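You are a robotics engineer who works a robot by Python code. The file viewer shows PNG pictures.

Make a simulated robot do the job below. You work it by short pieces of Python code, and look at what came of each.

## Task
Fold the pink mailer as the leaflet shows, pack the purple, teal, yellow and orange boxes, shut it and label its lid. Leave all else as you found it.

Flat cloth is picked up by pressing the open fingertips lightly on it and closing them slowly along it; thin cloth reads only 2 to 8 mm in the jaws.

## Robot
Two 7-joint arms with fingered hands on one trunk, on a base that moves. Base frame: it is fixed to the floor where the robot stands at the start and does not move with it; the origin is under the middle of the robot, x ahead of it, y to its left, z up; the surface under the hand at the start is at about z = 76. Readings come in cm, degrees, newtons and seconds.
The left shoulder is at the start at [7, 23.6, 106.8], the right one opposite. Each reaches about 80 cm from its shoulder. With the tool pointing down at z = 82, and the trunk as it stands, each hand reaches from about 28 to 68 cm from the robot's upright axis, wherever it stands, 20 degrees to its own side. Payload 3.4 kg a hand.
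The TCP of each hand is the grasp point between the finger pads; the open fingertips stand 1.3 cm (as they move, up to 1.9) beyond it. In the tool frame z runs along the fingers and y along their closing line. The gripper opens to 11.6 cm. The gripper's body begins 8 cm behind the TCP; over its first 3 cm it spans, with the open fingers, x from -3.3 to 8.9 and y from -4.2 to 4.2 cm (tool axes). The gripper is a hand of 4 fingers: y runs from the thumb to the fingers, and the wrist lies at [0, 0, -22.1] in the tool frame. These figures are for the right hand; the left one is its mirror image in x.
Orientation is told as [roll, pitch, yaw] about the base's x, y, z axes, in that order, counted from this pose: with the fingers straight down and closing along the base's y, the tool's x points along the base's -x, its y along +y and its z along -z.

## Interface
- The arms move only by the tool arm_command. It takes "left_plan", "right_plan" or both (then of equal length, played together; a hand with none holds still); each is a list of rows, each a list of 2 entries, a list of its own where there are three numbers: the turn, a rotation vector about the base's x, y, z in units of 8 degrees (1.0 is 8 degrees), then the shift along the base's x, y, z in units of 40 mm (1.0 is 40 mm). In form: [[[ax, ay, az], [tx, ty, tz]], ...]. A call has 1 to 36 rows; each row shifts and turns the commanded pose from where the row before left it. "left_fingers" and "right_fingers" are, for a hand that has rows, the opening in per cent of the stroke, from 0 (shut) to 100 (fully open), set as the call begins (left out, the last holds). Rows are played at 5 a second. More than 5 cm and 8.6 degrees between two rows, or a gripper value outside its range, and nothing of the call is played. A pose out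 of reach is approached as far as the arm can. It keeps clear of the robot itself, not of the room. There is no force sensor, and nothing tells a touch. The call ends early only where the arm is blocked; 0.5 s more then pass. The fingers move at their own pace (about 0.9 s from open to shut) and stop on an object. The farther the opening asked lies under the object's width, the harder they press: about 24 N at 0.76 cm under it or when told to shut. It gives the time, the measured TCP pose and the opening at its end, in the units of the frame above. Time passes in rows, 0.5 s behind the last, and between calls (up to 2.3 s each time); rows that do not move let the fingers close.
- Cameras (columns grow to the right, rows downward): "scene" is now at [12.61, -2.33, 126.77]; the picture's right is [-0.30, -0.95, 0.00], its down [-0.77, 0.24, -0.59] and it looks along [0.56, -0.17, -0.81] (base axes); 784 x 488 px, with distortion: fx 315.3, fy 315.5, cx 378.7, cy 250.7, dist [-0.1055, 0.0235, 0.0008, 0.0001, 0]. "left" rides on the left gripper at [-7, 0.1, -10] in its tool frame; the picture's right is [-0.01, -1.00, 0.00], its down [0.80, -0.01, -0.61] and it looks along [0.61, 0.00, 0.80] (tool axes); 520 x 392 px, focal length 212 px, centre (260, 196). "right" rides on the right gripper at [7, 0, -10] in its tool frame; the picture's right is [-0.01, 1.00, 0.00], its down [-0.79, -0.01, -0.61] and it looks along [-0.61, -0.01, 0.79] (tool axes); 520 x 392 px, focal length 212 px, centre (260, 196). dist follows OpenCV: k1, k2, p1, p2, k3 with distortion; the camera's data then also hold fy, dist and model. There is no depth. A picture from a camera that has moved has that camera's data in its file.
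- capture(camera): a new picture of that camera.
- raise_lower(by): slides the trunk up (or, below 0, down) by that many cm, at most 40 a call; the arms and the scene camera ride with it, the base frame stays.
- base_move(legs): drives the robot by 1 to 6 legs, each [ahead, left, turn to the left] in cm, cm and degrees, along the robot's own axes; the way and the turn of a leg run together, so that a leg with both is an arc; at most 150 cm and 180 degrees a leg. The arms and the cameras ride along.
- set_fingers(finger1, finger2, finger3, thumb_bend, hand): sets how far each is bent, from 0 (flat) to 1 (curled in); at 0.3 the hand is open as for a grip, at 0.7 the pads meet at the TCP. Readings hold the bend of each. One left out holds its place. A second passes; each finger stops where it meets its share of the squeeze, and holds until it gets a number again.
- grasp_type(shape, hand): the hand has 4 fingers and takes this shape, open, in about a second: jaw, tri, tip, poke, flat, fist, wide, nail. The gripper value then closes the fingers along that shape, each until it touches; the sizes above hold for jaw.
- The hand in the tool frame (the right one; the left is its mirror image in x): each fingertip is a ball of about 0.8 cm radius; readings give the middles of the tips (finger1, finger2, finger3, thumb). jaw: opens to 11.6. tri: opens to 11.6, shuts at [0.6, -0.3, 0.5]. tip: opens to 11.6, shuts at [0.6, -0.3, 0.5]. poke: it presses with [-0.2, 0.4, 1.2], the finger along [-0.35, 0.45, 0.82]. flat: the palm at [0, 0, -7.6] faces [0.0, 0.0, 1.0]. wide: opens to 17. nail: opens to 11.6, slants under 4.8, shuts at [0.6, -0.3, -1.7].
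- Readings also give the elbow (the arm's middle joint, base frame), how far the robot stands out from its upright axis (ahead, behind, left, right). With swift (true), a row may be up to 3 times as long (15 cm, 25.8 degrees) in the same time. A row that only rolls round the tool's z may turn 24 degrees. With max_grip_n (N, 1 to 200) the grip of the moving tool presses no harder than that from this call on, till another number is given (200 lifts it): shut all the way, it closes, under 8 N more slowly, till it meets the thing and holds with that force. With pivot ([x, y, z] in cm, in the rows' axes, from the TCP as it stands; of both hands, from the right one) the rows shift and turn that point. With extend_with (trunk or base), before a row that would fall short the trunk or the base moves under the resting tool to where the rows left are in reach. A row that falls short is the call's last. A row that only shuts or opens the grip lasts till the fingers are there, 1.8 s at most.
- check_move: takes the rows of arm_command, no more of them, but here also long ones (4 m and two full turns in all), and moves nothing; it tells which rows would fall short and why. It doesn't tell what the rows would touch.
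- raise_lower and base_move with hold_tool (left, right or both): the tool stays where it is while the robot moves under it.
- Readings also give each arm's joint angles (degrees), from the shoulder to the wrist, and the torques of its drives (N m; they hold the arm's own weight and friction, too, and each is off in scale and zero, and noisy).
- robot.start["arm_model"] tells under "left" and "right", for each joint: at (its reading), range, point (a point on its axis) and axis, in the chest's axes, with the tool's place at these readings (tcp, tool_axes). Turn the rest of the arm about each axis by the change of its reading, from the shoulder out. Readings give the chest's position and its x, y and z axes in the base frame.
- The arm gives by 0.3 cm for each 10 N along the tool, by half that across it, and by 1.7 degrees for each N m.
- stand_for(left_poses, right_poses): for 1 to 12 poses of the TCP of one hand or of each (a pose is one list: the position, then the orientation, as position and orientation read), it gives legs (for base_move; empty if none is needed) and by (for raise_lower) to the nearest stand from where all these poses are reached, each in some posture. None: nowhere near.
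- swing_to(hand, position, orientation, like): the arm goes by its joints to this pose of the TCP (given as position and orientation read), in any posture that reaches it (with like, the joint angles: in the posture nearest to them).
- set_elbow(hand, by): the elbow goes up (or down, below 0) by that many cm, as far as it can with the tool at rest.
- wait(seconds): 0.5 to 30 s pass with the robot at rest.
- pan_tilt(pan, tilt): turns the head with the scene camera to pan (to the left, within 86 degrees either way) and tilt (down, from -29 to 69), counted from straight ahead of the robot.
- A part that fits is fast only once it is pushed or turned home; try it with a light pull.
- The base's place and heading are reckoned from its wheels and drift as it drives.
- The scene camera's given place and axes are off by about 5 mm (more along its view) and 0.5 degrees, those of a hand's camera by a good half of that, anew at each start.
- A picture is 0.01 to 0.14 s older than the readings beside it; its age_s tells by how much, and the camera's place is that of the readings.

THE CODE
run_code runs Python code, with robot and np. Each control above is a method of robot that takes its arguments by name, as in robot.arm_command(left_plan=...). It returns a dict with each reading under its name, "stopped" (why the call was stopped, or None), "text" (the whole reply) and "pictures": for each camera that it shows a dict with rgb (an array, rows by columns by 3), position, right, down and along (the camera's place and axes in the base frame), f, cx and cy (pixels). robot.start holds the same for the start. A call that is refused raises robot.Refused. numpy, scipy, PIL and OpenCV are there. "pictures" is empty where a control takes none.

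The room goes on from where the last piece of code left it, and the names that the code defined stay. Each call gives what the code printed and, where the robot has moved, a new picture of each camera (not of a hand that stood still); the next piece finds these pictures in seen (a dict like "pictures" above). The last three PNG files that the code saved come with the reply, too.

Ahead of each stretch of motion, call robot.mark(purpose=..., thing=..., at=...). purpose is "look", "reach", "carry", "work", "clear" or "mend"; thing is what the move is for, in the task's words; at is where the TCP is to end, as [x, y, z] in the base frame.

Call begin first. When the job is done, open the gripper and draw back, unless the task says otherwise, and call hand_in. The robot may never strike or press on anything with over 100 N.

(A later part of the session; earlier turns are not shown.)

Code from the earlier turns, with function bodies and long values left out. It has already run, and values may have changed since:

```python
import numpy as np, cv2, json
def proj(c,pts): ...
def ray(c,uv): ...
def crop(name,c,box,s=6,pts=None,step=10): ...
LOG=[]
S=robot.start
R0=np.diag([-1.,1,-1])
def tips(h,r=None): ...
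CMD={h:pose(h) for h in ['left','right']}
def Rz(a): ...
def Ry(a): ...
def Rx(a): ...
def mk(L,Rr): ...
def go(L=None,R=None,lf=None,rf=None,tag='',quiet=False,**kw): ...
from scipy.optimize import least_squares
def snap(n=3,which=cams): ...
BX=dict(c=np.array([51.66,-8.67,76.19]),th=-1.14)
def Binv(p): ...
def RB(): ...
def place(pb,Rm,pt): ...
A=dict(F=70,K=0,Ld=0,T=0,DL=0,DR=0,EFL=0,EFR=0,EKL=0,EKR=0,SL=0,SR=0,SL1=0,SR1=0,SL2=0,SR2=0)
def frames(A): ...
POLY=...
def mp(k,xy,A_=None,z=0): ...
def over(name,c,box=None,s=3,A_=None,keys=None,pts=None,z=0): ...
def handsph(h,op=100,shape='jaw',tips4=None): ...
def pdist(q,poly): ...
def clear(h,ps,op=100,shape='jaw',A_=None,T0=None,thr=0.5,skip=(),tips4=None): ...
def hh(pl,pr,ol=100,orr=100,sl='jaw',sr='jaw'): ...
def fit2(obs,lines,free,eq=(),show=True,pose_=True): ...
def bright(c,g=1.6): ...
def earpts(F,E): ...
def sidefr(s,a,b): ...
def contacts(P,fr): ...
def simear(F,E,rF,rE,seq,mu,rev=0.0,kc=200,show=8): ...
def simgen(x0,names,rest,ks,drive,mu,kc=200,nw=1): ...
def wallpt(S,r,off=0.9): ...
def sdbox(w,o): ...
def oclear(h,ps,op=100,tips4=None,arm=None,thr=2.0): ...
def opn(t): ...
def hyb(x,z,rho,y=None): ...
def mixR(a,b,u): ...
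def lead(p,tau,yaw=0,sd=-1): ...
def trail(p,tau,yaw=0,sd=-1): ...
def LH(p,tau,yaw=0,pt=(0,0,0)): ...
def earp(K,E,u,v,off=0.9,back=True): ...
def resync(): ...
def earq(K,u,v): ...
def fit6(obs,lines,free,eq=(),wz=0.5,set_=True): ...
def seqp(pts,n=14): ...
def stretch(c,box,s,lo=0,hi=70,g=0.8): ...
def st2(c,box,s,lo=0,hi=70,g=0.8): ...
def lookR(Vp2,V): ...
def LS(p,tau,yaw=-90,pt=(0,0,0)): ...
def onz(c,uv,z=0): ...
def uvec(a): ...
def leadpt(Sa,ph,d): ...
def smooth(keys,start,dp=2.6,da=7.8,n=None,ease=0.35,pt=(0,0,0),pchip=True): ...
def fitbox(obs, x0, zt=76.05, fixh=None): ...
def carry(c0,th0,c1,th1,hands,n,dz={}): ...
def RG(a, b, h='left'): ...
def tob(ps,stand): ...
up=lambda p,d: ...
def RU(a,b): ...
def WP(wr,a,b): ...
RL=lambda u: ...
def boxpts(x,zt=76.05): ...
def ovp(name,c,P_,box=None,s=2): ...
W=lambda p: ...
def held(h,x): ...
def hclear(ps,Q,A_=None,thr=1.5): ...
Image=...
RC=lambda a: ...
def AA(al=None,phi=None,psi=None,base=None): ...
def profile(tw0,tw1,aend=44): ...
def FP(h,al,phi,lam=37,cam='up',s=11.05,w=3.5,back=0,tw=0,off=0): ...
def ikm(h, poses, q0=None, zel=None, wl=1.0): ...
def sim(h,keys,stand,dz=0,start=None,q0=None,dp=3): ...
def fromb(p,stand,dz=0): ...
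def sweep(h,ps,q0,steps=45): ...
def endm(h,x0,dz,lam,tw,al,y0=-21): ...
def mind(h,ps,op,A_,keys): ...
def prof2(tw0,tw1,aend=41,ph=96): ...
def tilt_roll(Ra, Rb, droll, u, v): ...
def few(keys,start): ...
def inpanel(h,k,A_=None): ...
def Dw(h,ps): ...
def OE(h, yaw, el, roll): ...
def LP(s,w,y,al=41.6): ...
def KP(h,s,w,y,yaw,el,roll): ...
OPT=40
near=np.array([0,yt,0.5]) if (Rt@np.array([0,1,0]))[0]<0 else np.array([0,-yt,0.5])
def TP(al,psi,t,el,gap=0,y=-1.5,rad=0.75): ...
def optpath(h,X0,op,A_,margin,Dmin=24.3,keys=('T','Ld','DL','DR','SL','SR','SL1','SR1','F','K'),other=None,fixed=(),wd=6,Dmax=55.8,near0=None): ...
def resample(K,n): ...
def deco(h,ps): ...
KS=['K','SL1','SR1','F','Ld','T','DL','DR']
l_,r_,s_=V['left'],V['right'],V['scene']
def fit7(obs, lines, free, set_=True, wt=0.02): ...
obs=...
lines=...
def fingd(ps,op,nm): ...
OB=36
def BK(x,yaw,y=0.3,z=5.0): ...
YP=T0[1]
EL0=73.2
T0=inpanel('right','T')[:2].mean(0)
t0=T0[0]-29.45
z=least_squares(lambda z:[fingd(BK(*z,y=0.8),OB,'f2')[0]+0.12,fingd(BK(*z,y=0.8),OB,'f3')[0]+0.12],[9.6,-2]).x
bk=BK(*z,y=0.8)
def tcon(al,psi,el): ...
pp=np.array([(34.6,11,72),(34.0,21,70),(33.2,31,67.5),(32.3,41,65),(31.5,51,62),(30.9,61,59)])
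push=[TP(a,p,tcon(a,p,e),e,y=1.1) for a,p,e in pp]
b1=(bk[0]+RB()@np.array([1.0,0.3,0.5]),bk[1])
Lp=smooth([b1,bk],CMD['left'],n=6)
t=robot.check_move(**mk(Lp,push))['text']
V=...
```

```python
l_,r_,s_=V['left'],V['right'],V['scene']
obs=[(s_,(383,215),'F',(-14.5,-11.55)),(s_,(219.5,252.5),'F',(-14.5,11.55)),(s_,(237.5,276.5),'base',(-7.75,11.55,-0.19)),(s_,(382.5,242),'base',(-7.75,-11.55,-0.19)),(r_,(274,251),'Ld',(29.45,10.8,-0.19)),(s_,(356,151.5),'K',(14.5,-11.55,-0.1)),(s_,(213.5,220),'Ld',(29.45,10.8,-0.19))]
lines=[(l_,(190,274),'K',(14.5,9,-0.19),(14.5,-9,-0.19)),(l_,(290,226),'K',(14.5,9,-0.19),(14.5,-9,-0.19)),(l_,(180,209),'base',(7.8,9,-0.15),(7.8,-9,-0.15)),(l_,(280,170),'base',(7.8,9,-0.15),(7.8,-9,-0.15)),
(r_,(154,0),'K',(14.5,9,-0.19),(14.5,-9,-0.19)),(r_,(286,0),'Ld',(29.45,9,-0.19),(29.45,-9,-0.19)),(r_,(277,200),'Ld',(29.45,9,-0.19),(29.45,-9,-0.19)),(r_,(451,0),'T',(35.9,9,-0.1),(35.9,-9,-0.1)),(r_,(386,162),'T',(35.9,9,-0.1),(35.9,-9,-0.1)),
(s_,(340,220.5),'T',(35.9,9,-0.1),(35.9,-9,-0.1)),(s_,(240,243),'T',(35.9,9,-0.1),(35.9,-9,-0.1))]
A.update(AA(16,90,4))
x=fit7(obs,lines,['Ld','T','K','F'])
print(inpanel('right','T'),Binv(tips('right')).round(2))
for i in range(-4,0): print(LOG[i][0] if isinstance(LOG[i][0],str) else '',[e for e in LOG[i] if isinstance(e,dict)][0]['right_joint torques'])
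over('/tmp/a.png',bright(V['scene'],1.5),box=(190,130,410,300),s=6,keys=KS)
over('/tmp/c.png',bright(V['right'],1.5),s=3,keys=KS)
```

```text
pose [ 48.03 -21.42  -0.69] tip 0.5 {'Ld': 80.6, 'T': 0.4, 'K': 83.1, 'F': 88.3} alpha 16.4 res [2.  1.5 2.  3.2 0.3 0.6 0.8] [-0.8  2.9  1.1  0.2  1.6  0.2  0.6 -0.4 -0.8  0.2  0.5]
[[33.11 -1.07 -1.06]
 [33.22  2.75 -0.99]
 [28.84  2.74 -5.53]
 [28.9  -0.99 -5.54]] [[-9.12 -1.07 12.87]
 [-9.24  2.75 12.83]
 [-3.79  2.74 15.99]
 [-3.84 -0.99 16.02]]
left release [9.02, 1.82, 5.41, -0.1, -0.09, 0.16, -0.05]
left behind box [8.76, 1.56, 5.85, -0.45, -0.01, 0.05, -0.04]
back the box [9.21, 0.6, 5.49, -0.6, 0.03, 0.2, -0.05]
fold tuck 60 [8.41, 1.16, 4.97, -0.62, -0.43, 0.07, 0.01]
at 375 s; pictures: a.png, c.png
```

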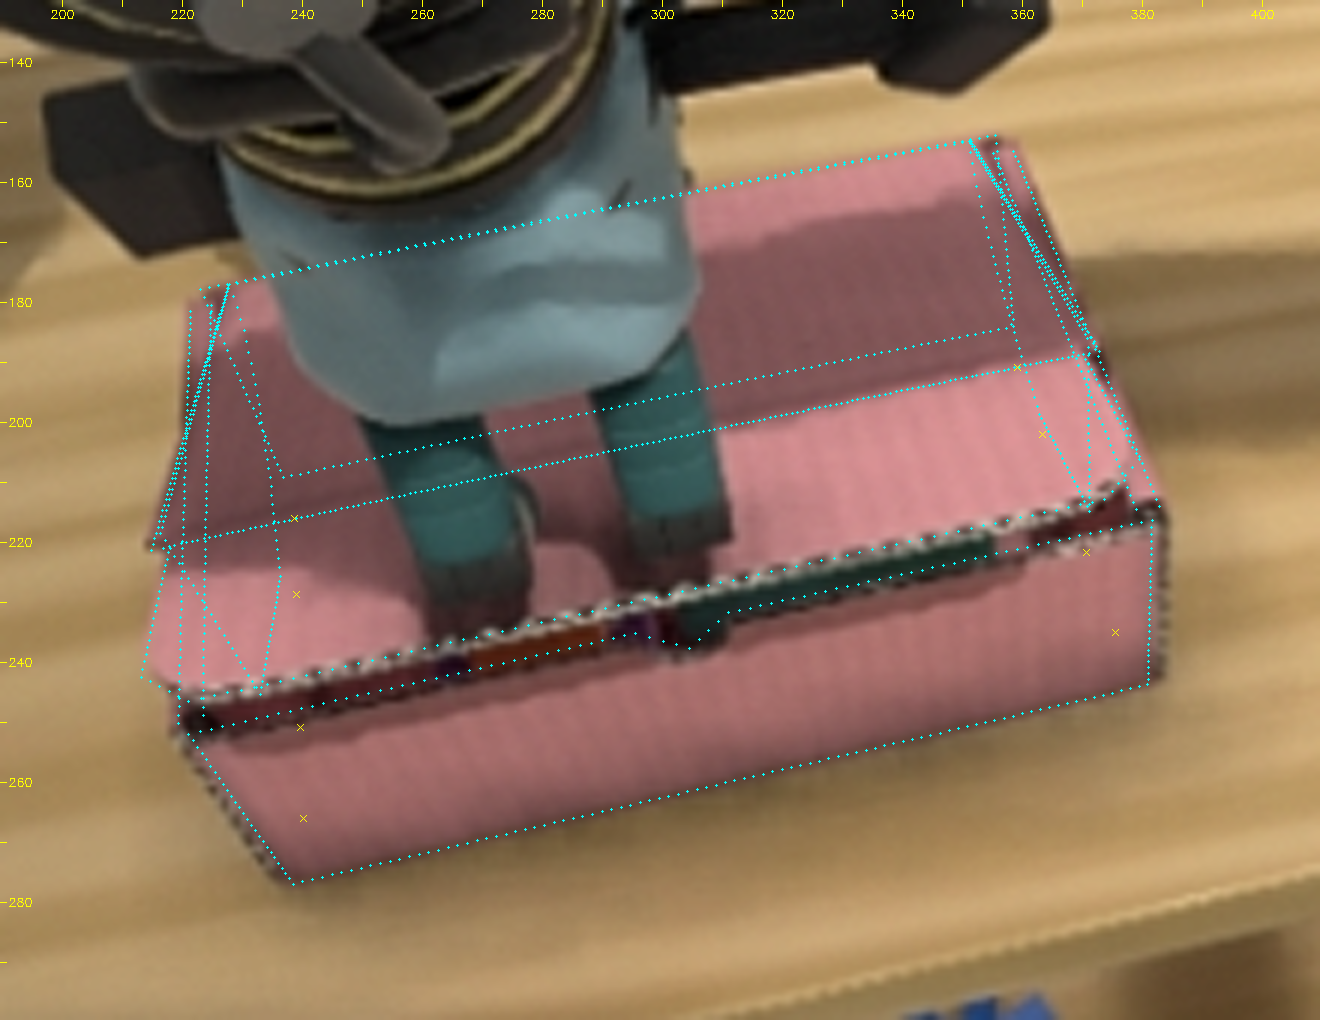

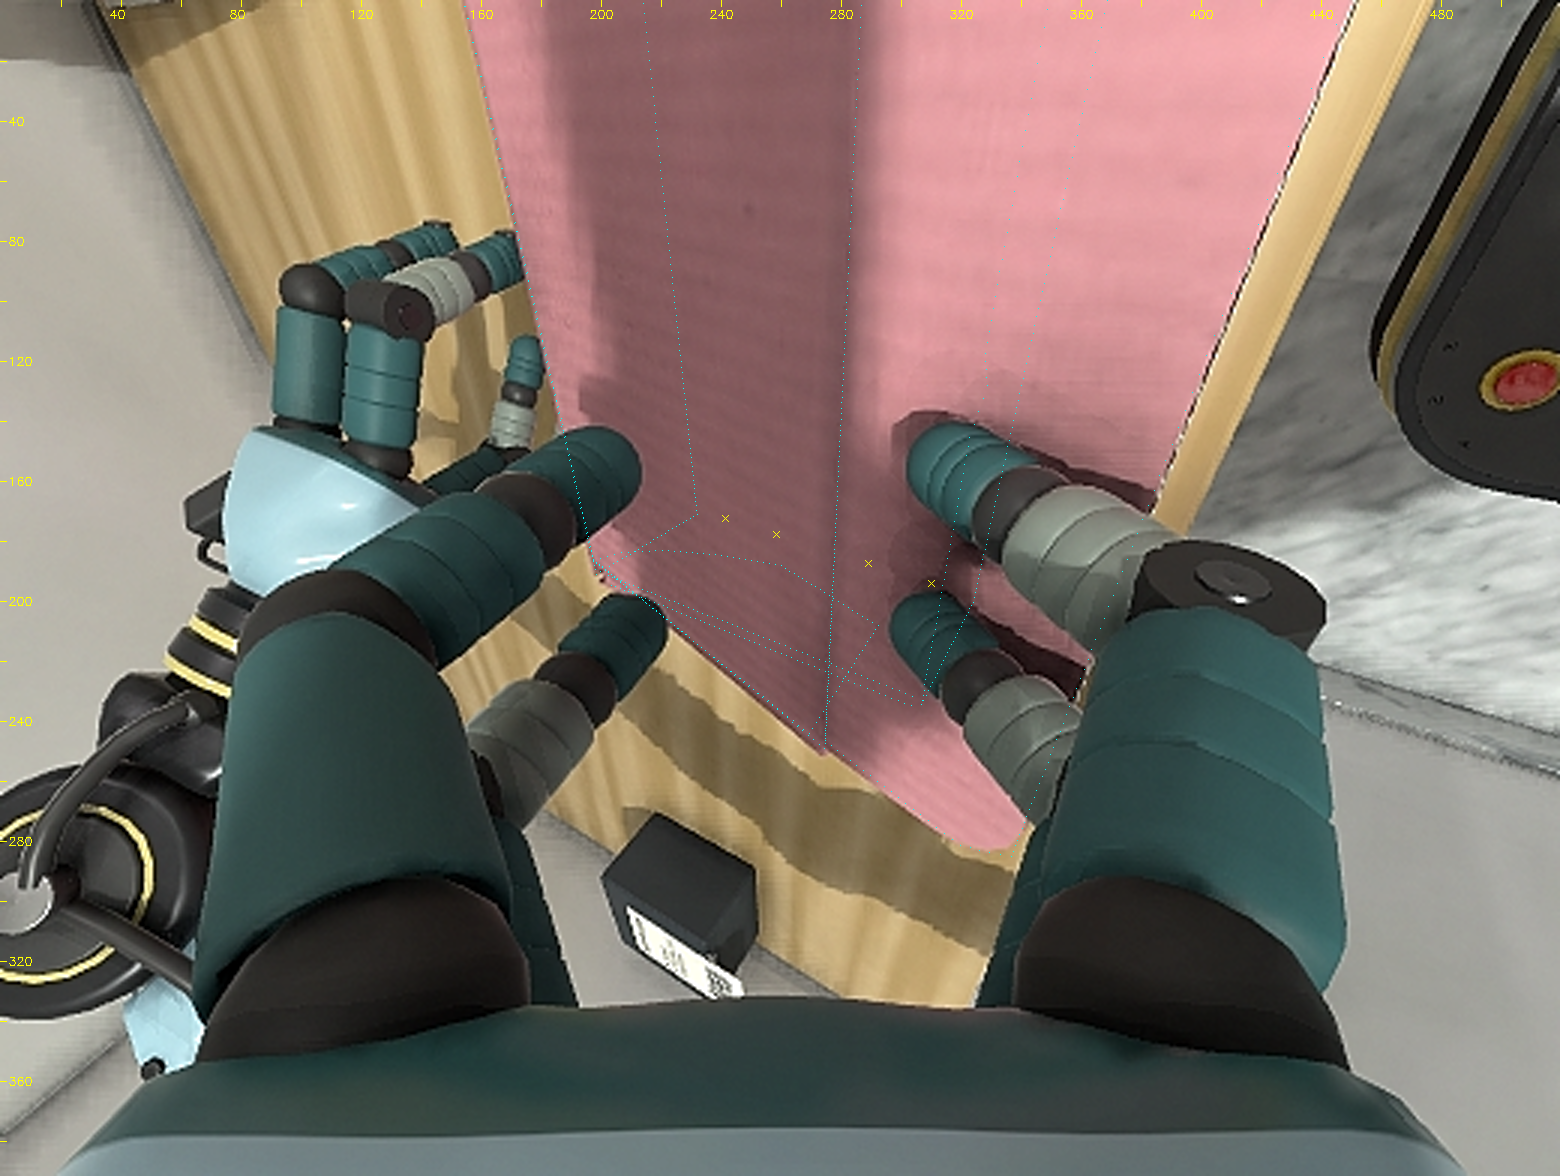

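```python
Hx=mp('K',(14.5,0),z=-0.09)[0]; print(Hx)
OB=72
RHD=RB()@Ry(-16)@R0
def HD(dz,dx=0,y=1.5): return place((Hx[0]+dx,y,Hx[2]+0.1+0.78+dz),RHD,(1.9,0,0.5))
k1=(CMD['left'][0]+RB()@np.array([0.9,0.3,2.2]),RB()@Rx(-24)@Ry(-7)@R0)
k2=place((9.8,1.5,9.2),RB()@Rx(-8)@Ry(-13)@R0,(1.9,0,0.5))
Lp=smooth([k1,k2,HD(0.9)],CMD['left'],dp=1.5,da=5.5)
for p in Lp+[HD(-0.4)]: print(Binv(p[0]).round(1),'D %.1f'%Dw('left',p),clear('left',p,OB,thr=0.9),hh(p,CMD['right'],OB,OPT))
t=robot.check_move(**mk(Lp+[HD(-0.4)],None))['text']; print(t[:100])
```

```text
[8.47855967 0.         6.70970506]
[11.6  1.   6.2] D 56.3 K/f2prox_0.2 K/f2mid_0.2 Ld/f2prox_0.2 Ld/f2mid_0.3 block-f3tip 9.1
[12.1  1.2  7.3] D 56.1 K/f2mid_0.6 Ld/f2mid_0.6 block-f3tip 8.8
[12.1  1.3  8.5] D 55.8 K/f2mid_0.7 Ld/f2mid_0.8 block-f3tip 8.2
[11.9  1.5  9.6] D 55.7  block-f3prox 7.8
[11.6  1.6 10.1] D 55.5  block-f3prox 7.0
[10.8  1.6  9.9] D 54.8  block-f3prox 5.8
[10.2  1.5  9.5] D 54.2 Ld/f2tip_0.8 Ld/f3tip_0.8 block-f3prox 5.0
[10.2  1.5  8.2] D 54.0 K/f2mid^0.4 K/f2tip^-0.3 K/f3mid^0.4 K/f3tip^-0.3 Ld/f2mid_0.2 Ld/f2tip_-0.4 Ld/f3mid_0.2 Ld/f3tip_-0.4 block-f3mid 4.9
every row is in reach
left fingertips at the last pose, as now bent (base frame): [[60.2, -17.2, 84.
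at 375 s; pictures: scene
```

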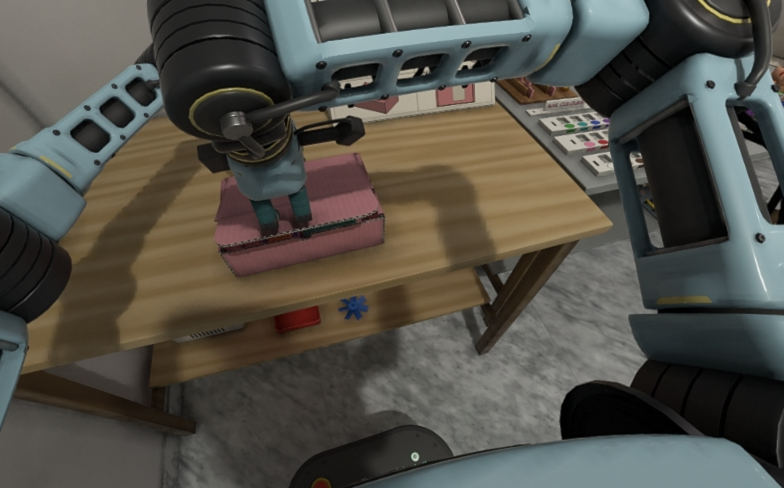

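```python
robot.mark(purpose='mend',thing='hinge of the mailer lid (hold the box down)',at=[float(v_) for v_ in HD(-0.4)[0]])
go(L=Lp,lf=OB,tag='left over hinge')
print(Binv(tips('left')).round(2),S['left_joint torques'])
V=snap(3)
over('/tmp/b.png',bright(V['left'],1.8),s=3,keys=KS)
over('/tmp/c.png',bright(V['right'],1.5),box=(40,0,340,280),s=4,keys=KS)
```

```text
left p [ 58.31 -20.19  85.66] ori [0.0, -16.1, -0.8] err [ 0.1  -0.14 -0.07] [-0.  -0.1 -0.1] open 8.23 elb [30.01, 1.15, 105.54] q [109.5, 2.4, -104.2, 54.4, -78.9, 80.3, -40.5]
right p [ 41.38 -20.54  91.09] ori [-30.9, 0.0, 89.5] err [-0.02 -0.15  0.12] [ 0.   0.1 -0.1] open 4.58 elb [28.01, -50.5, 109.67] q [117.1, 19.7, -89.8, 111.1, -93.9, 90.8, 92.3]
[[12.25  6.36  9.46]
 [ 8.49  6.34  8.42]
 [ 8.57 -3.69  8.49]
 [12.06 -3.54  9.61]] [13.59, 1.71, 4.2, -2.33, -0.18, -0.13, 0.05]
at 377 s; pictures: scene, left, b.png, c.png
```

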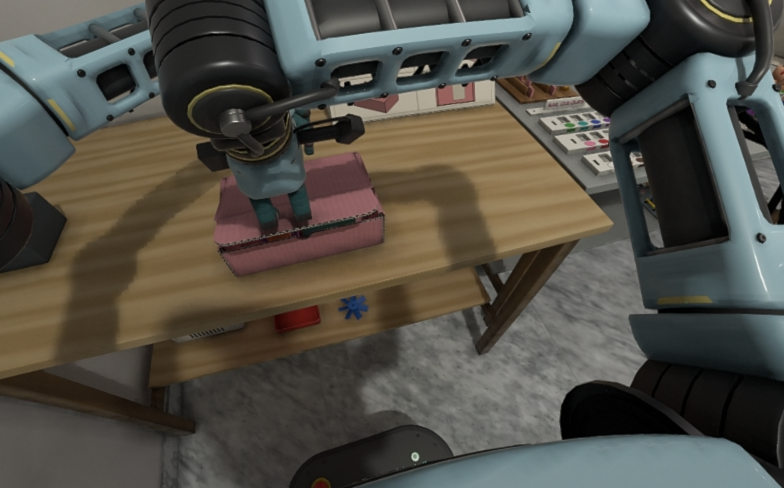

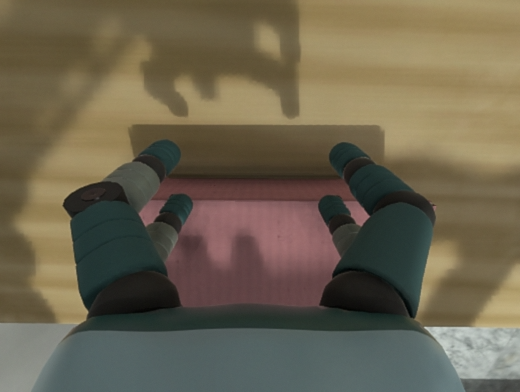

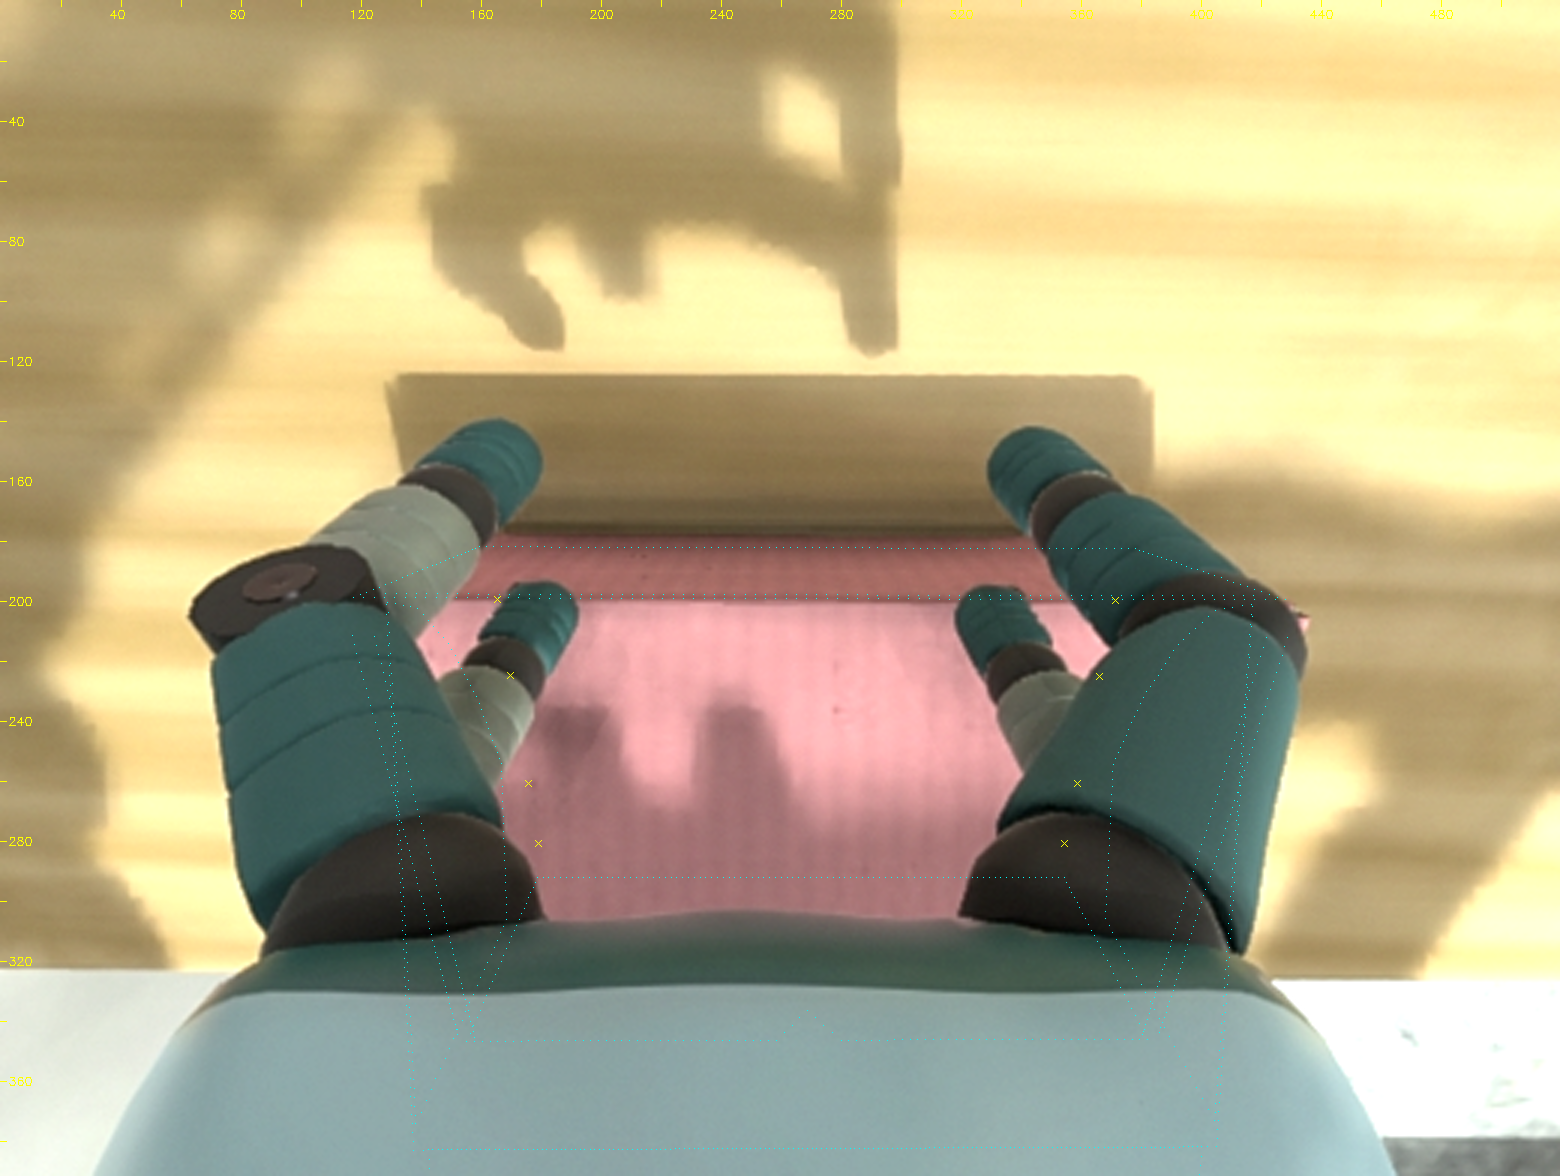

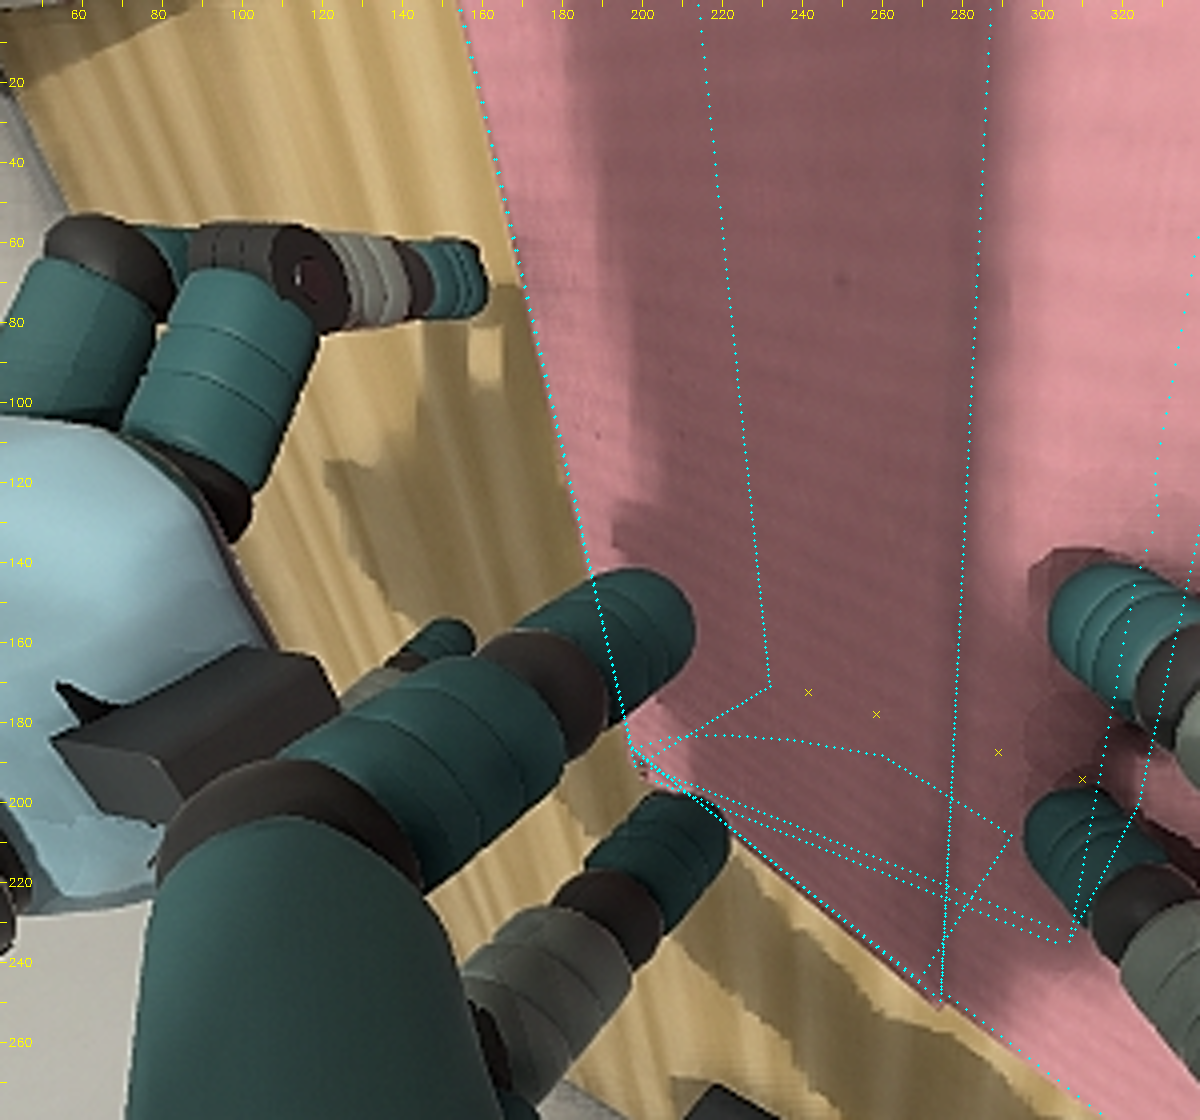

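```python
def yline(obs):
    M=[];b=[]
    for c,uv in obs:
        d=RB().T@np.ravel(ray(c,uv)); o=Binv(c['position']); n=np.array([d[2],-d[0]]); n/=np.linalg.norm(n); M.append(n); b.append(n@o[[0,2]])
    return np.linalg.lstsq(np.array(M),np.array(b),rcond=None)[0].round(2)
l_,r_,s_=V['left'],V['right'],V['scene']
print('hinge',yline([(l_,(260,199.7)),(r_,(154,0)),(r_,(186.5,140))]))
print('back bottom',onz(l_,(260,177.5),-0.19))
print('crease',yline([(r_,(286,0)),(s_,(340,195.5))]),'tip',yline([(r_,(451,0)),(r_,(386,162)),(s_,(340,220.5))]))
print('front top',onz(s_,(340,225.5),6.76),onz(s_,(250,246.5),6.76),'front bottom',onz(s_,(310,259.5),-0.19))
print(mp('F',(-14.5,0),z=-0.09),mp('T',(35.9,0),z=-0.09),mp('T',(29.45,0),z=-0.19))
```

```text
hinge [8.35 6.75]
back bottom [ 8.03  0.96 -0.19]
crease [-5.47 10.1 ] tip [-12.12  12.4 ]
front top [-7.96 -5.32  6.76] [-8.13  7.44  6.76] front bottom [-7.5   0.15 -0.19]
[[-7.85094125  0.          6.75705211]] [[-12.06525457   0.          12.70191765]] [[-5.83668006  0.         11.02341846]]
at 377 s; pictures: none, as the robot has not moved
```

```python
BX['c']=BX['c']+RB()@np.array([0.22,0,0]); A['K']=86.4; A['F']=85.5; A.update(AA(16,90,1))
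Hx=mp('K',(14.5,0),z=-0.09)[0]; print(Hx,mp('F',(-14.5,0),z=-0.19),inpanel('right','T')[:2].mean(0))
Wc=np.array([-8.2,6.76])
def psicam(al):
    c=mp('Ld',(29.45,0),AA(al),z=-0.09)[0][[0,2]]; d=Wc-c; return al+np.degrees(np.arctan2(-d[1],-d[0])-np.arcsin(0.1/np.linalg.norm(d))),np.linalg.norm(d)
print([(a,np.round(psicam(a),1).tolist()) for a in (0.5,1,2,3,4,5,6,8,10,12,14,17,20,23)])
def tcon(al,psi,el,t0=5.0): return t0-0.75*np.radians((psi-al)-3-(58-el))
seq=[(12,1,59,4.1),(7,1,59,4.6),(3,1,58.5,4.95),(0.9,4,58,None),(1.9,14,57,None),(3.0,25,55.5,None),(4.4,35,54,None),(6.1,45,52.5,None),(8.3,54,51,None),(11,61,49.5,None),(14,67,48,None)]
push=[TP(a,p,t or tcon(a,p,e),e,y=1.1) for a,p,e,t in seq]
for p,(a,ps_,e,t) in zip(push,seq): print(Binv(p[0]+p[1]@near).round(2),round(t or tcon(a,ps_,e),2),clear('right',p,OPT,A_=AA(a,90,ps_),thr=0.6,skip=('T',)),'D %.1f'%Dw('right',p))
t=robot.check_move(**mk(None,push))['text']; print(t[:100])
if 'every row is in reach' in t:
    robot.mark(purpose='work',thing='hinge of the mailer lid (hold the box down)',at=[float(v_) for v_ in HD(-0.45)[0]])
    go(L=[HD(0.35,-0.05),HD(-0.1,-0.1),HD(-0.45,-0.1)],tag='hold hinge')
    print(Binv(tips('left')).round(2),S['left_joint torques'])
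```

```text
[8.08011506 0.         6.74648309] [[-8.28713654  0.          6.73103783]] [32.86   0.8   -1.225]
[(0.5, [1.2, 1.3]), (1, [7.3, 1.4]), (2, [18.8, 1.4]), (3, [29.0, 1.6]), (4, [37.6, 1.7]), (5, [44.9, 1.9]), (6, [50.9, 2.1]), (8, [60.2, 2.5]), (10, [67.0, 3.0]), (12, [72.2, 3.5]), (14, [76.4, 4.0]), (17, [81.3, 4.8]), (20, [85.3, 5.6]), (23, [88.7, 6.3])]
[-10.41   1.1   11.47] 4.1  D 36.6
[-11.24   1.1    9.89] 4.6  D 35.6
[-11.77   1.1    8.55] 4.95  D 34.8
[-11.91   1.1    7.56] 5.0  D 34.3
[-11.83   1.1    7.05] 4.89  D 34.0
[-11.6    1.1    6.52] 4.78  D 33.6
[-11.3    1.1    6.24] 4.69  D 33.4
[-10.9    1.1    6.11] 4.6  D 33.3
[-10.49   1.1    6.25] 4.53 Ld/f3tip_0.5 Ld/thtip_0.5 D 33.2
[-10.14   1.1    6.7 ] 4.5 Ld/f3tip_0.5 Ld/thtip_0.5 D 33.1
[-9.8  1.1  7.3] 4.48 Ld/f3tip_0.5 Ld/thtip_0.5 D 33.0
every row is in reach
right fingertips at the last pose, as now bent (base frame): [[38.4, -22.1, 83
left p [ 58.03 -20.2   84.9 ] ori [0.1, -16.1, -0.8] err [ 0.1  -0.16  0.48] [ 0.1 -0.1 -0.1] open 8.16 elb [30.29, 1.82, 104.88] q [108.9, 3.0, -104.6, 56.2, -79.4, 79.3, -39.3]
right p [ 41.32 -20.54  91.08] ori [-30.9, 0.0, 89.5] err [-0.08 -0.15  0.11] [ 0.   0.1 -0.1] open 4.61 elb [28.38, -50.92, 109.25] q [117.0, 19.6, -89.9, 111.1, -94.0, 90.7, 92.3]
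[[11.75  6.35  8.71]
 [ 8.14  6.34  7.8 ]
 [ 8.07 -3.7   7.72]
 [11.56 -3.55  8.84]] [7.48, 1.1, 2.59, -0.99, 0.48, 0.22, -0.03]
at 379 s; pictures: scene, left
```

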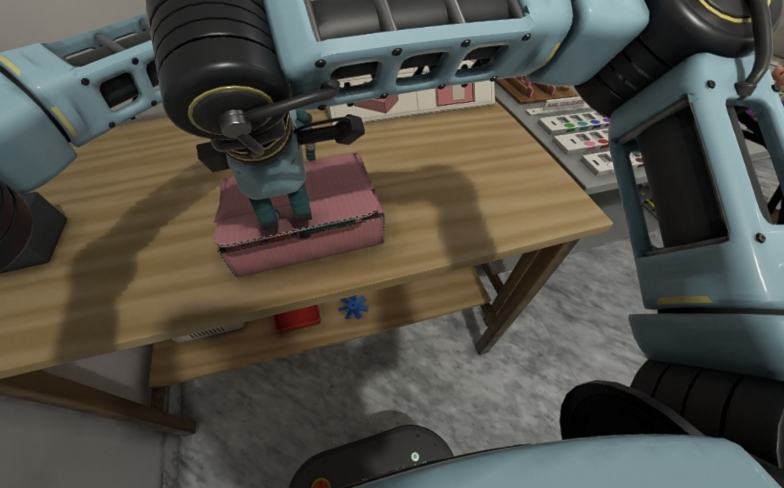

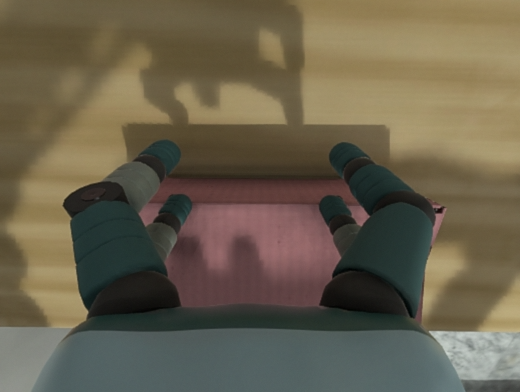

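```python
robot.mark(purpose='work',thing='tuck flap of the mailer lid',at=[float(v_) for v_ in push[-1][0]])
go(R=push,tag='fold tuck over wall')
A.update(AA(14,90,67))
print(inpanel('right','T'),S['right_joint torques'],S['left_joint torques'],Binv(tips('left')).round(2))
V=snap(3)
over('/tmp/a.png',bright(V['scene'],1.5),box=(170,110,430,310),s=5,keys=KS)
over('/tmp/b.png',bright(V['left'],1.8),s=2,keys=KS)
over('/tmp/c.png',bright(V['right'],1.5),s=3,keys=KS)
```

```text
left p [ 57.93 -20.17  84.83] ori [0.0, -16.0, -0.7] err [-0.   -0.13  0.41] [ 0. -0. -0.] open 8.22 elb [30.04, 1.59, 105.37] q [108.6, 3.0, -104.6, 56.2, -79.4, 79.2, -39.4]
right p [ 40.28 -20.31  86.16] ori [-41.5, 0.0, 89.6] err [-0.17 -0.08  0.16] [0.  0.5 0.3] open 4.55 elb [28.77, -50.06, 108.5] q [115.7, 17.7, -98.2, 123.0, -109.6, 88.2, 107.3]
[[ 3.388e+01 -8.800e-01 -1.220e+00]
 [ 3.382e+01  2.900e+00 -1.170e+00]
 [ 2.784e+01  2.940e+00  7.000e-02]
 [ 2.785e+01 -7.900e-01  2.000e-02]] [7.99, 1.52, 4.51, -1.34, -0.75, 0.35, -0.01] [8.44, 1.0, 2.82, -0.95, 0.18, 0.08, 0.07] [[11.64  6.38  8.63]
 [ 7.96  6.41  7.64]
 [ 7.96 -3.63  7.57]
 [11.46 -3.52  8.77]]
at 381 s; pictures: scene, right, a.png, b.png, c.png
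```

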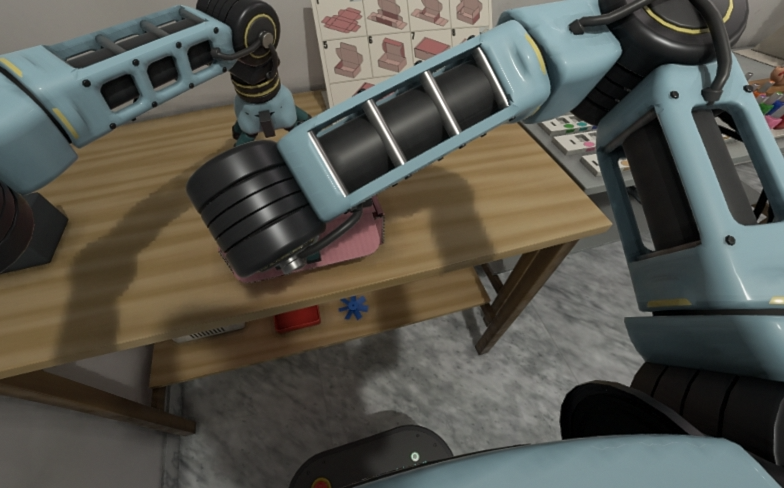

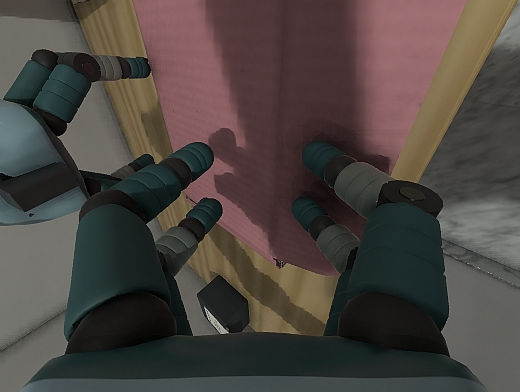

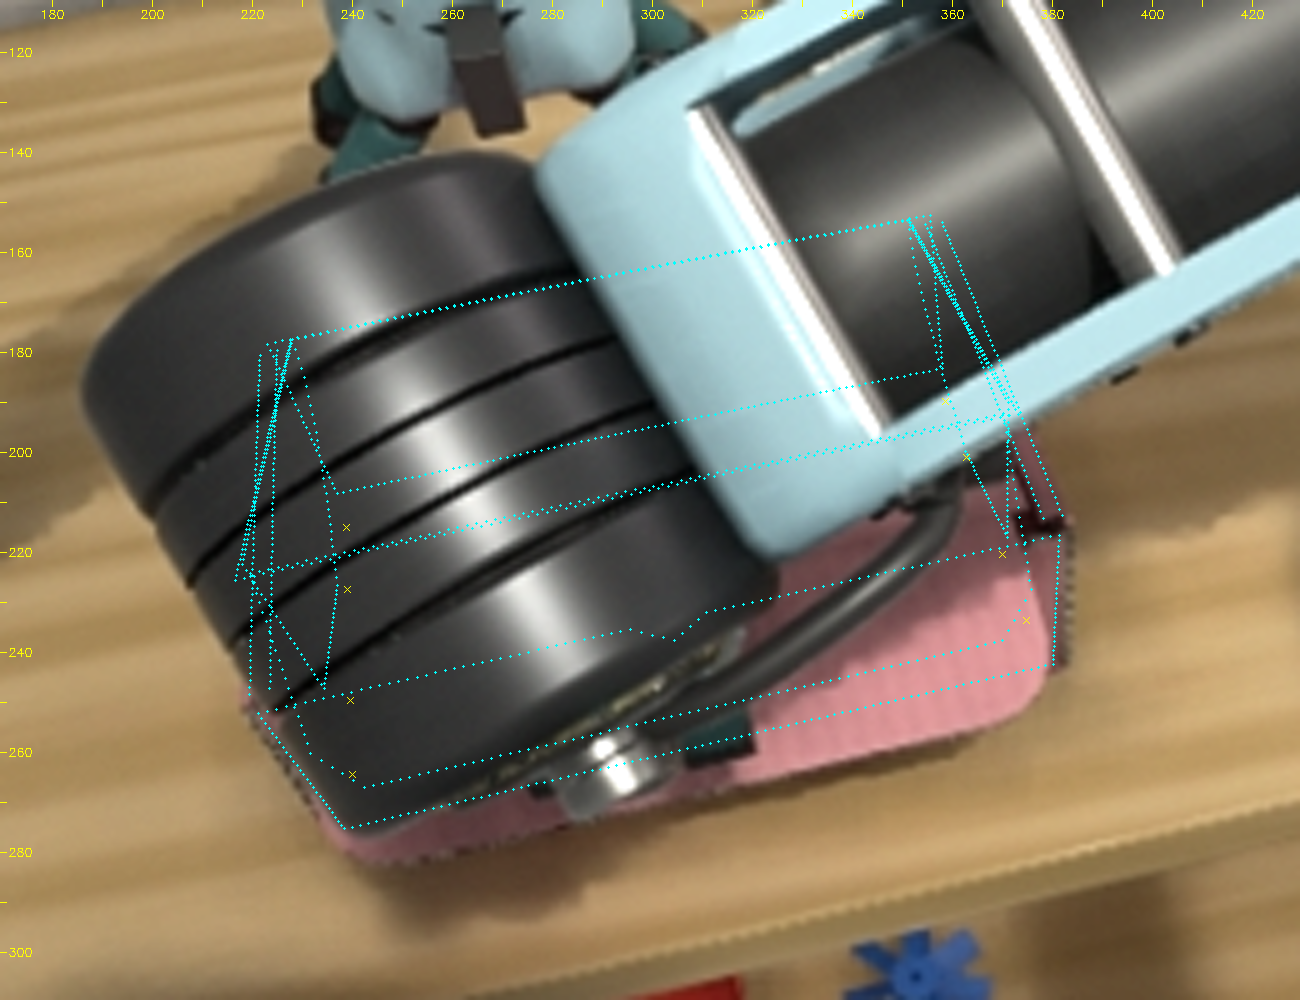

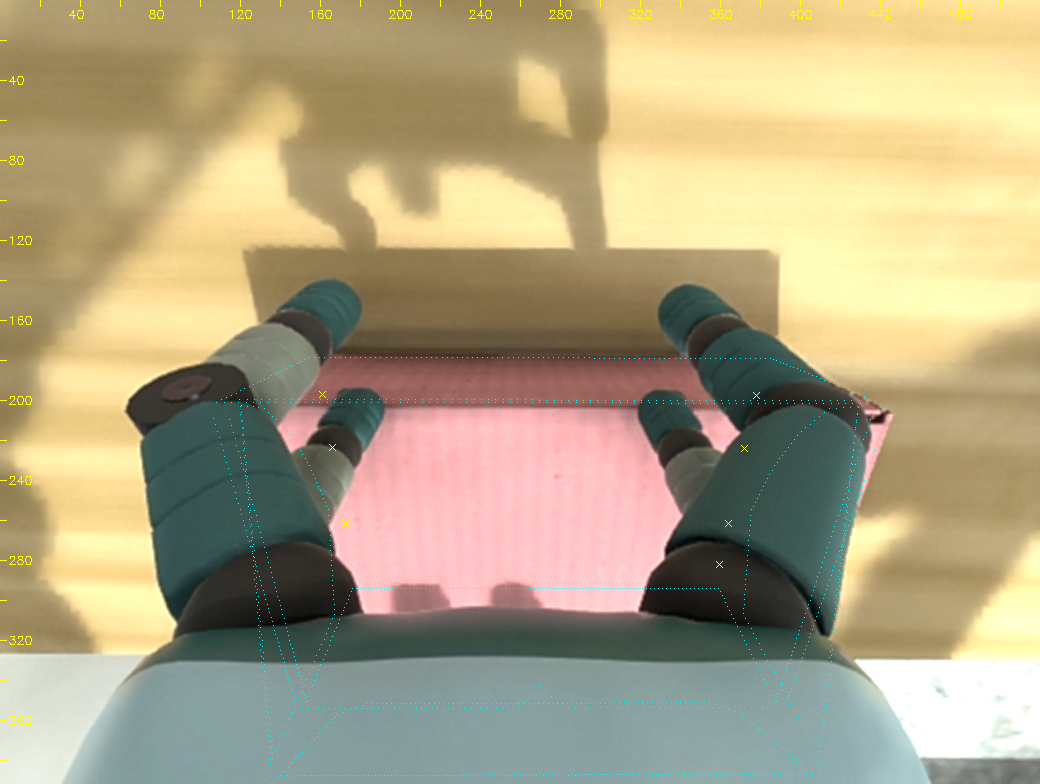

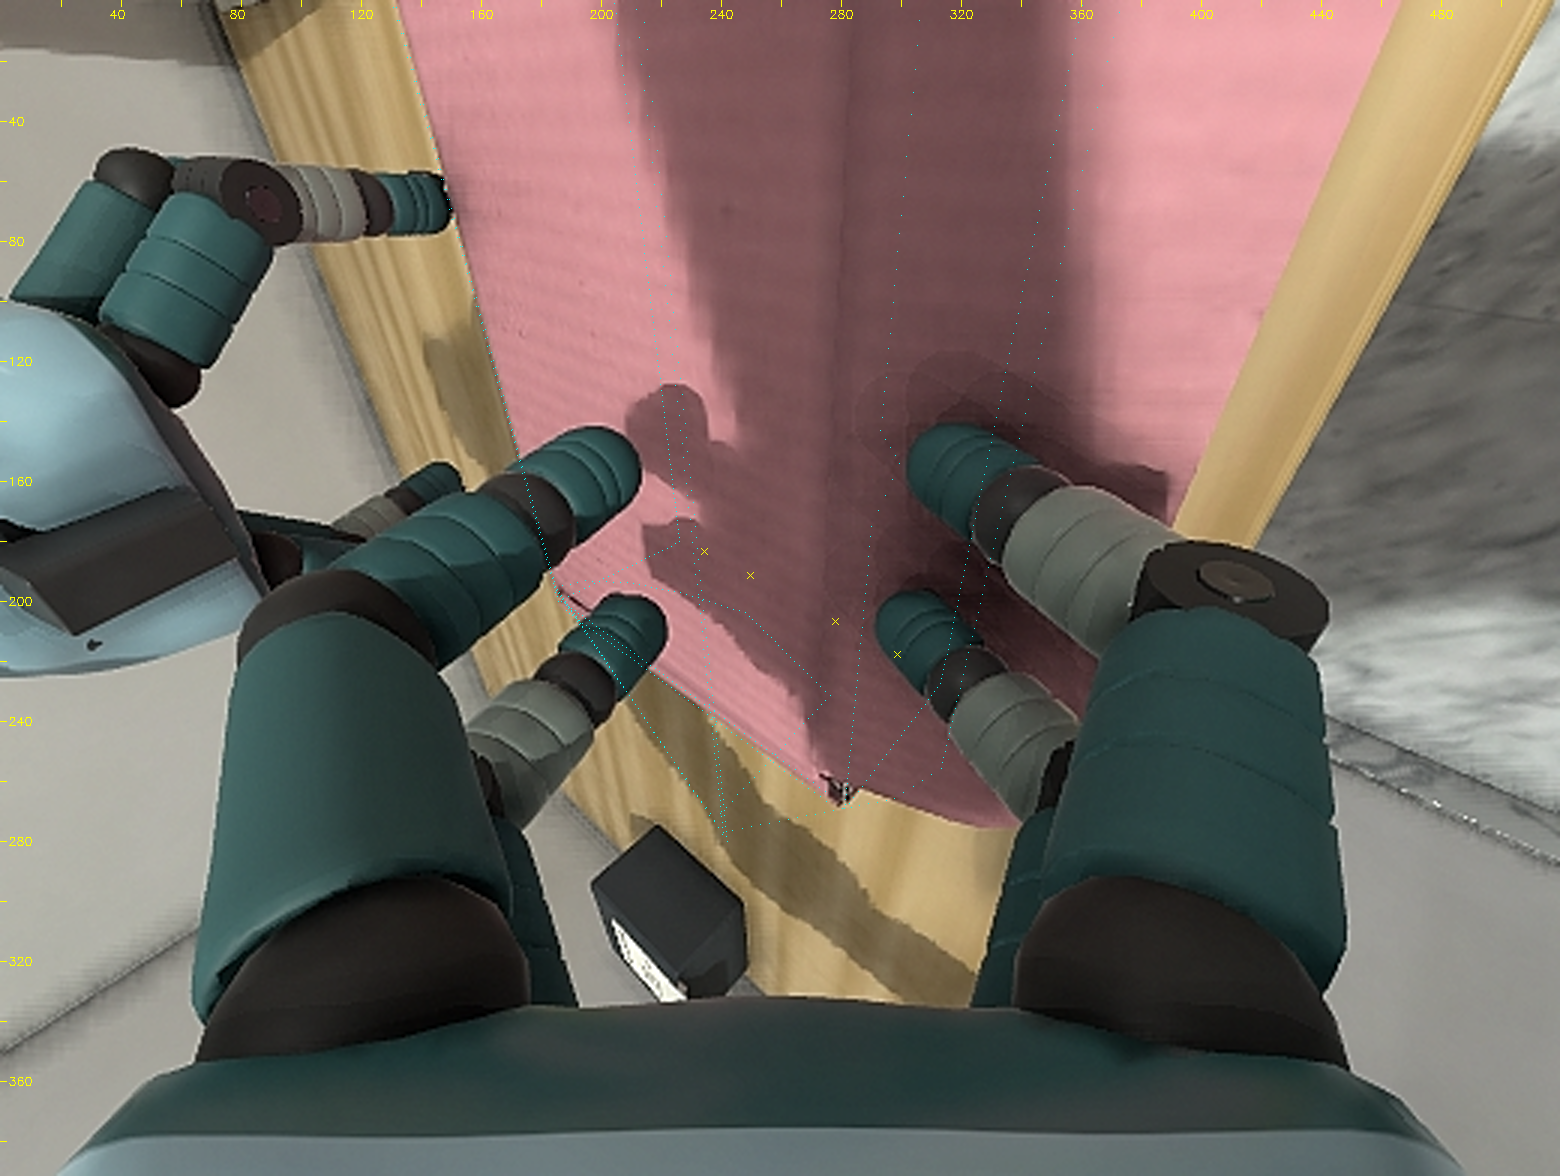

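```python
l_,r_,s_=V['left'],V['right'],V['scene']
Image.fromarray(crop(None,st2(r_,None,1,0,140),(240,200,360,290),10,step=10)).save('/tmp/a.png')
Image.fromarray(crop(None,bright(s_,1.6),(340,185,400,265),12,step=10)).save('/tmp/b.png')
obs=[(s_,(383.5,215.5),'F',(-14.5,-11.55)),(s_,(219.5,252.5),'F',(-14.5,11.55)),(s_,(382.5,242.5),'base',(-7.75,-11.55,-0.19)),(r_,(273,258),'Ld',(29.45,10.8,-0.19)),(r_,(280,266),'F',(-14.5,11.55,-0.1))]
lines=[(l_,(260,203),'K',(14.5,9,-0.19),(14.5,-9,-0.19)),(l_,(200,176),'base',(7.8,9,-0.15),(7.8,-9,-0.15)),(l_,(320,177),'base',(7.8,9,-0.15),(7.8,-9,-0.15)),
(r_,(133,0),'K',(14.5,9,-0.19),(14.5,-9,-0.19)),(r_,(182,188),'K',(14.5,9,-0.19),(14.5,-9,-0.19)),(r_,(284,0),'Ld',(29.45,9,-0.19),(29.45,-9,-0.19)),(r_,(274,160),'Ld',(29.45,9,-0.19),(29.45,-9,-0.19)),(r_,(466,0),'T',(35.9,9,-0.19),(35.9,-9,-0.19)),(r_,(391,172),'T',(35.9,9,-0.19),(35.9,-9,-0.19)),
(s_,(340,261),'T',(35.9,9,-0.1),(35.9,-9,-0.1)),(s_,(280,275.5),'T',(35.9,9,-0.1),(35.9,-9,-0.1))]
A.update(AA(3,90,25))
x=fit7(obs,lines,['Ld','T','K','F'],wt=20)
print(inpanel('right','T'),Binv(tips('right')).round(2))
print(mp('K',(14.5,0),z=-0.09),mp('Ld',(29.45,0),z=-0.09),mp('F',(-14.5,0),z=-0.19),mp('T',(35.9,0),z=-0.09))
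print('tip',yline([(r_,(466,0)),(r_,(391,172)),(s_,(340,261))]))
over('/tmp/c.png',bright(V['right'],1.5),s=3,keys=KS)
```

```text
pose [ 48.21 -21.72  -0.76] tip 0.0 {'Ld': 91.9, 'T': 14.6, 'K': 87.5, 'F': 87.3} alpha 0.6 res [0.6 4.1 1.  2.1 1. ] [ 2.4 -0.1  0.5  1.7 -0.2  1.1 -1.3 -0.4 -0.9 -0.7 -0.3]
[[32.17 -0.59 -1.39]
 [32.09  3.19 -1.39]
 [26.66  3.24 -4.19]
 [26.7  -0.49 -4.22]] [[-9.95 -0.59  7.51]
 [-9.88  3.19  7.52]
 [-5.29  3.24 11.56]
 [-5.34 -0.49 11.57]]
[[7.94894584 0.         6.75347363]] [[-7.00029283  0.          6.90434839]] [[-8.07786535  0.          6.74735557]] [[-13.25725828   0.           5.33818002]]
tip [-13.25   5.5 ]
at 381 s; pictures: a.png, b.png, c.png
```

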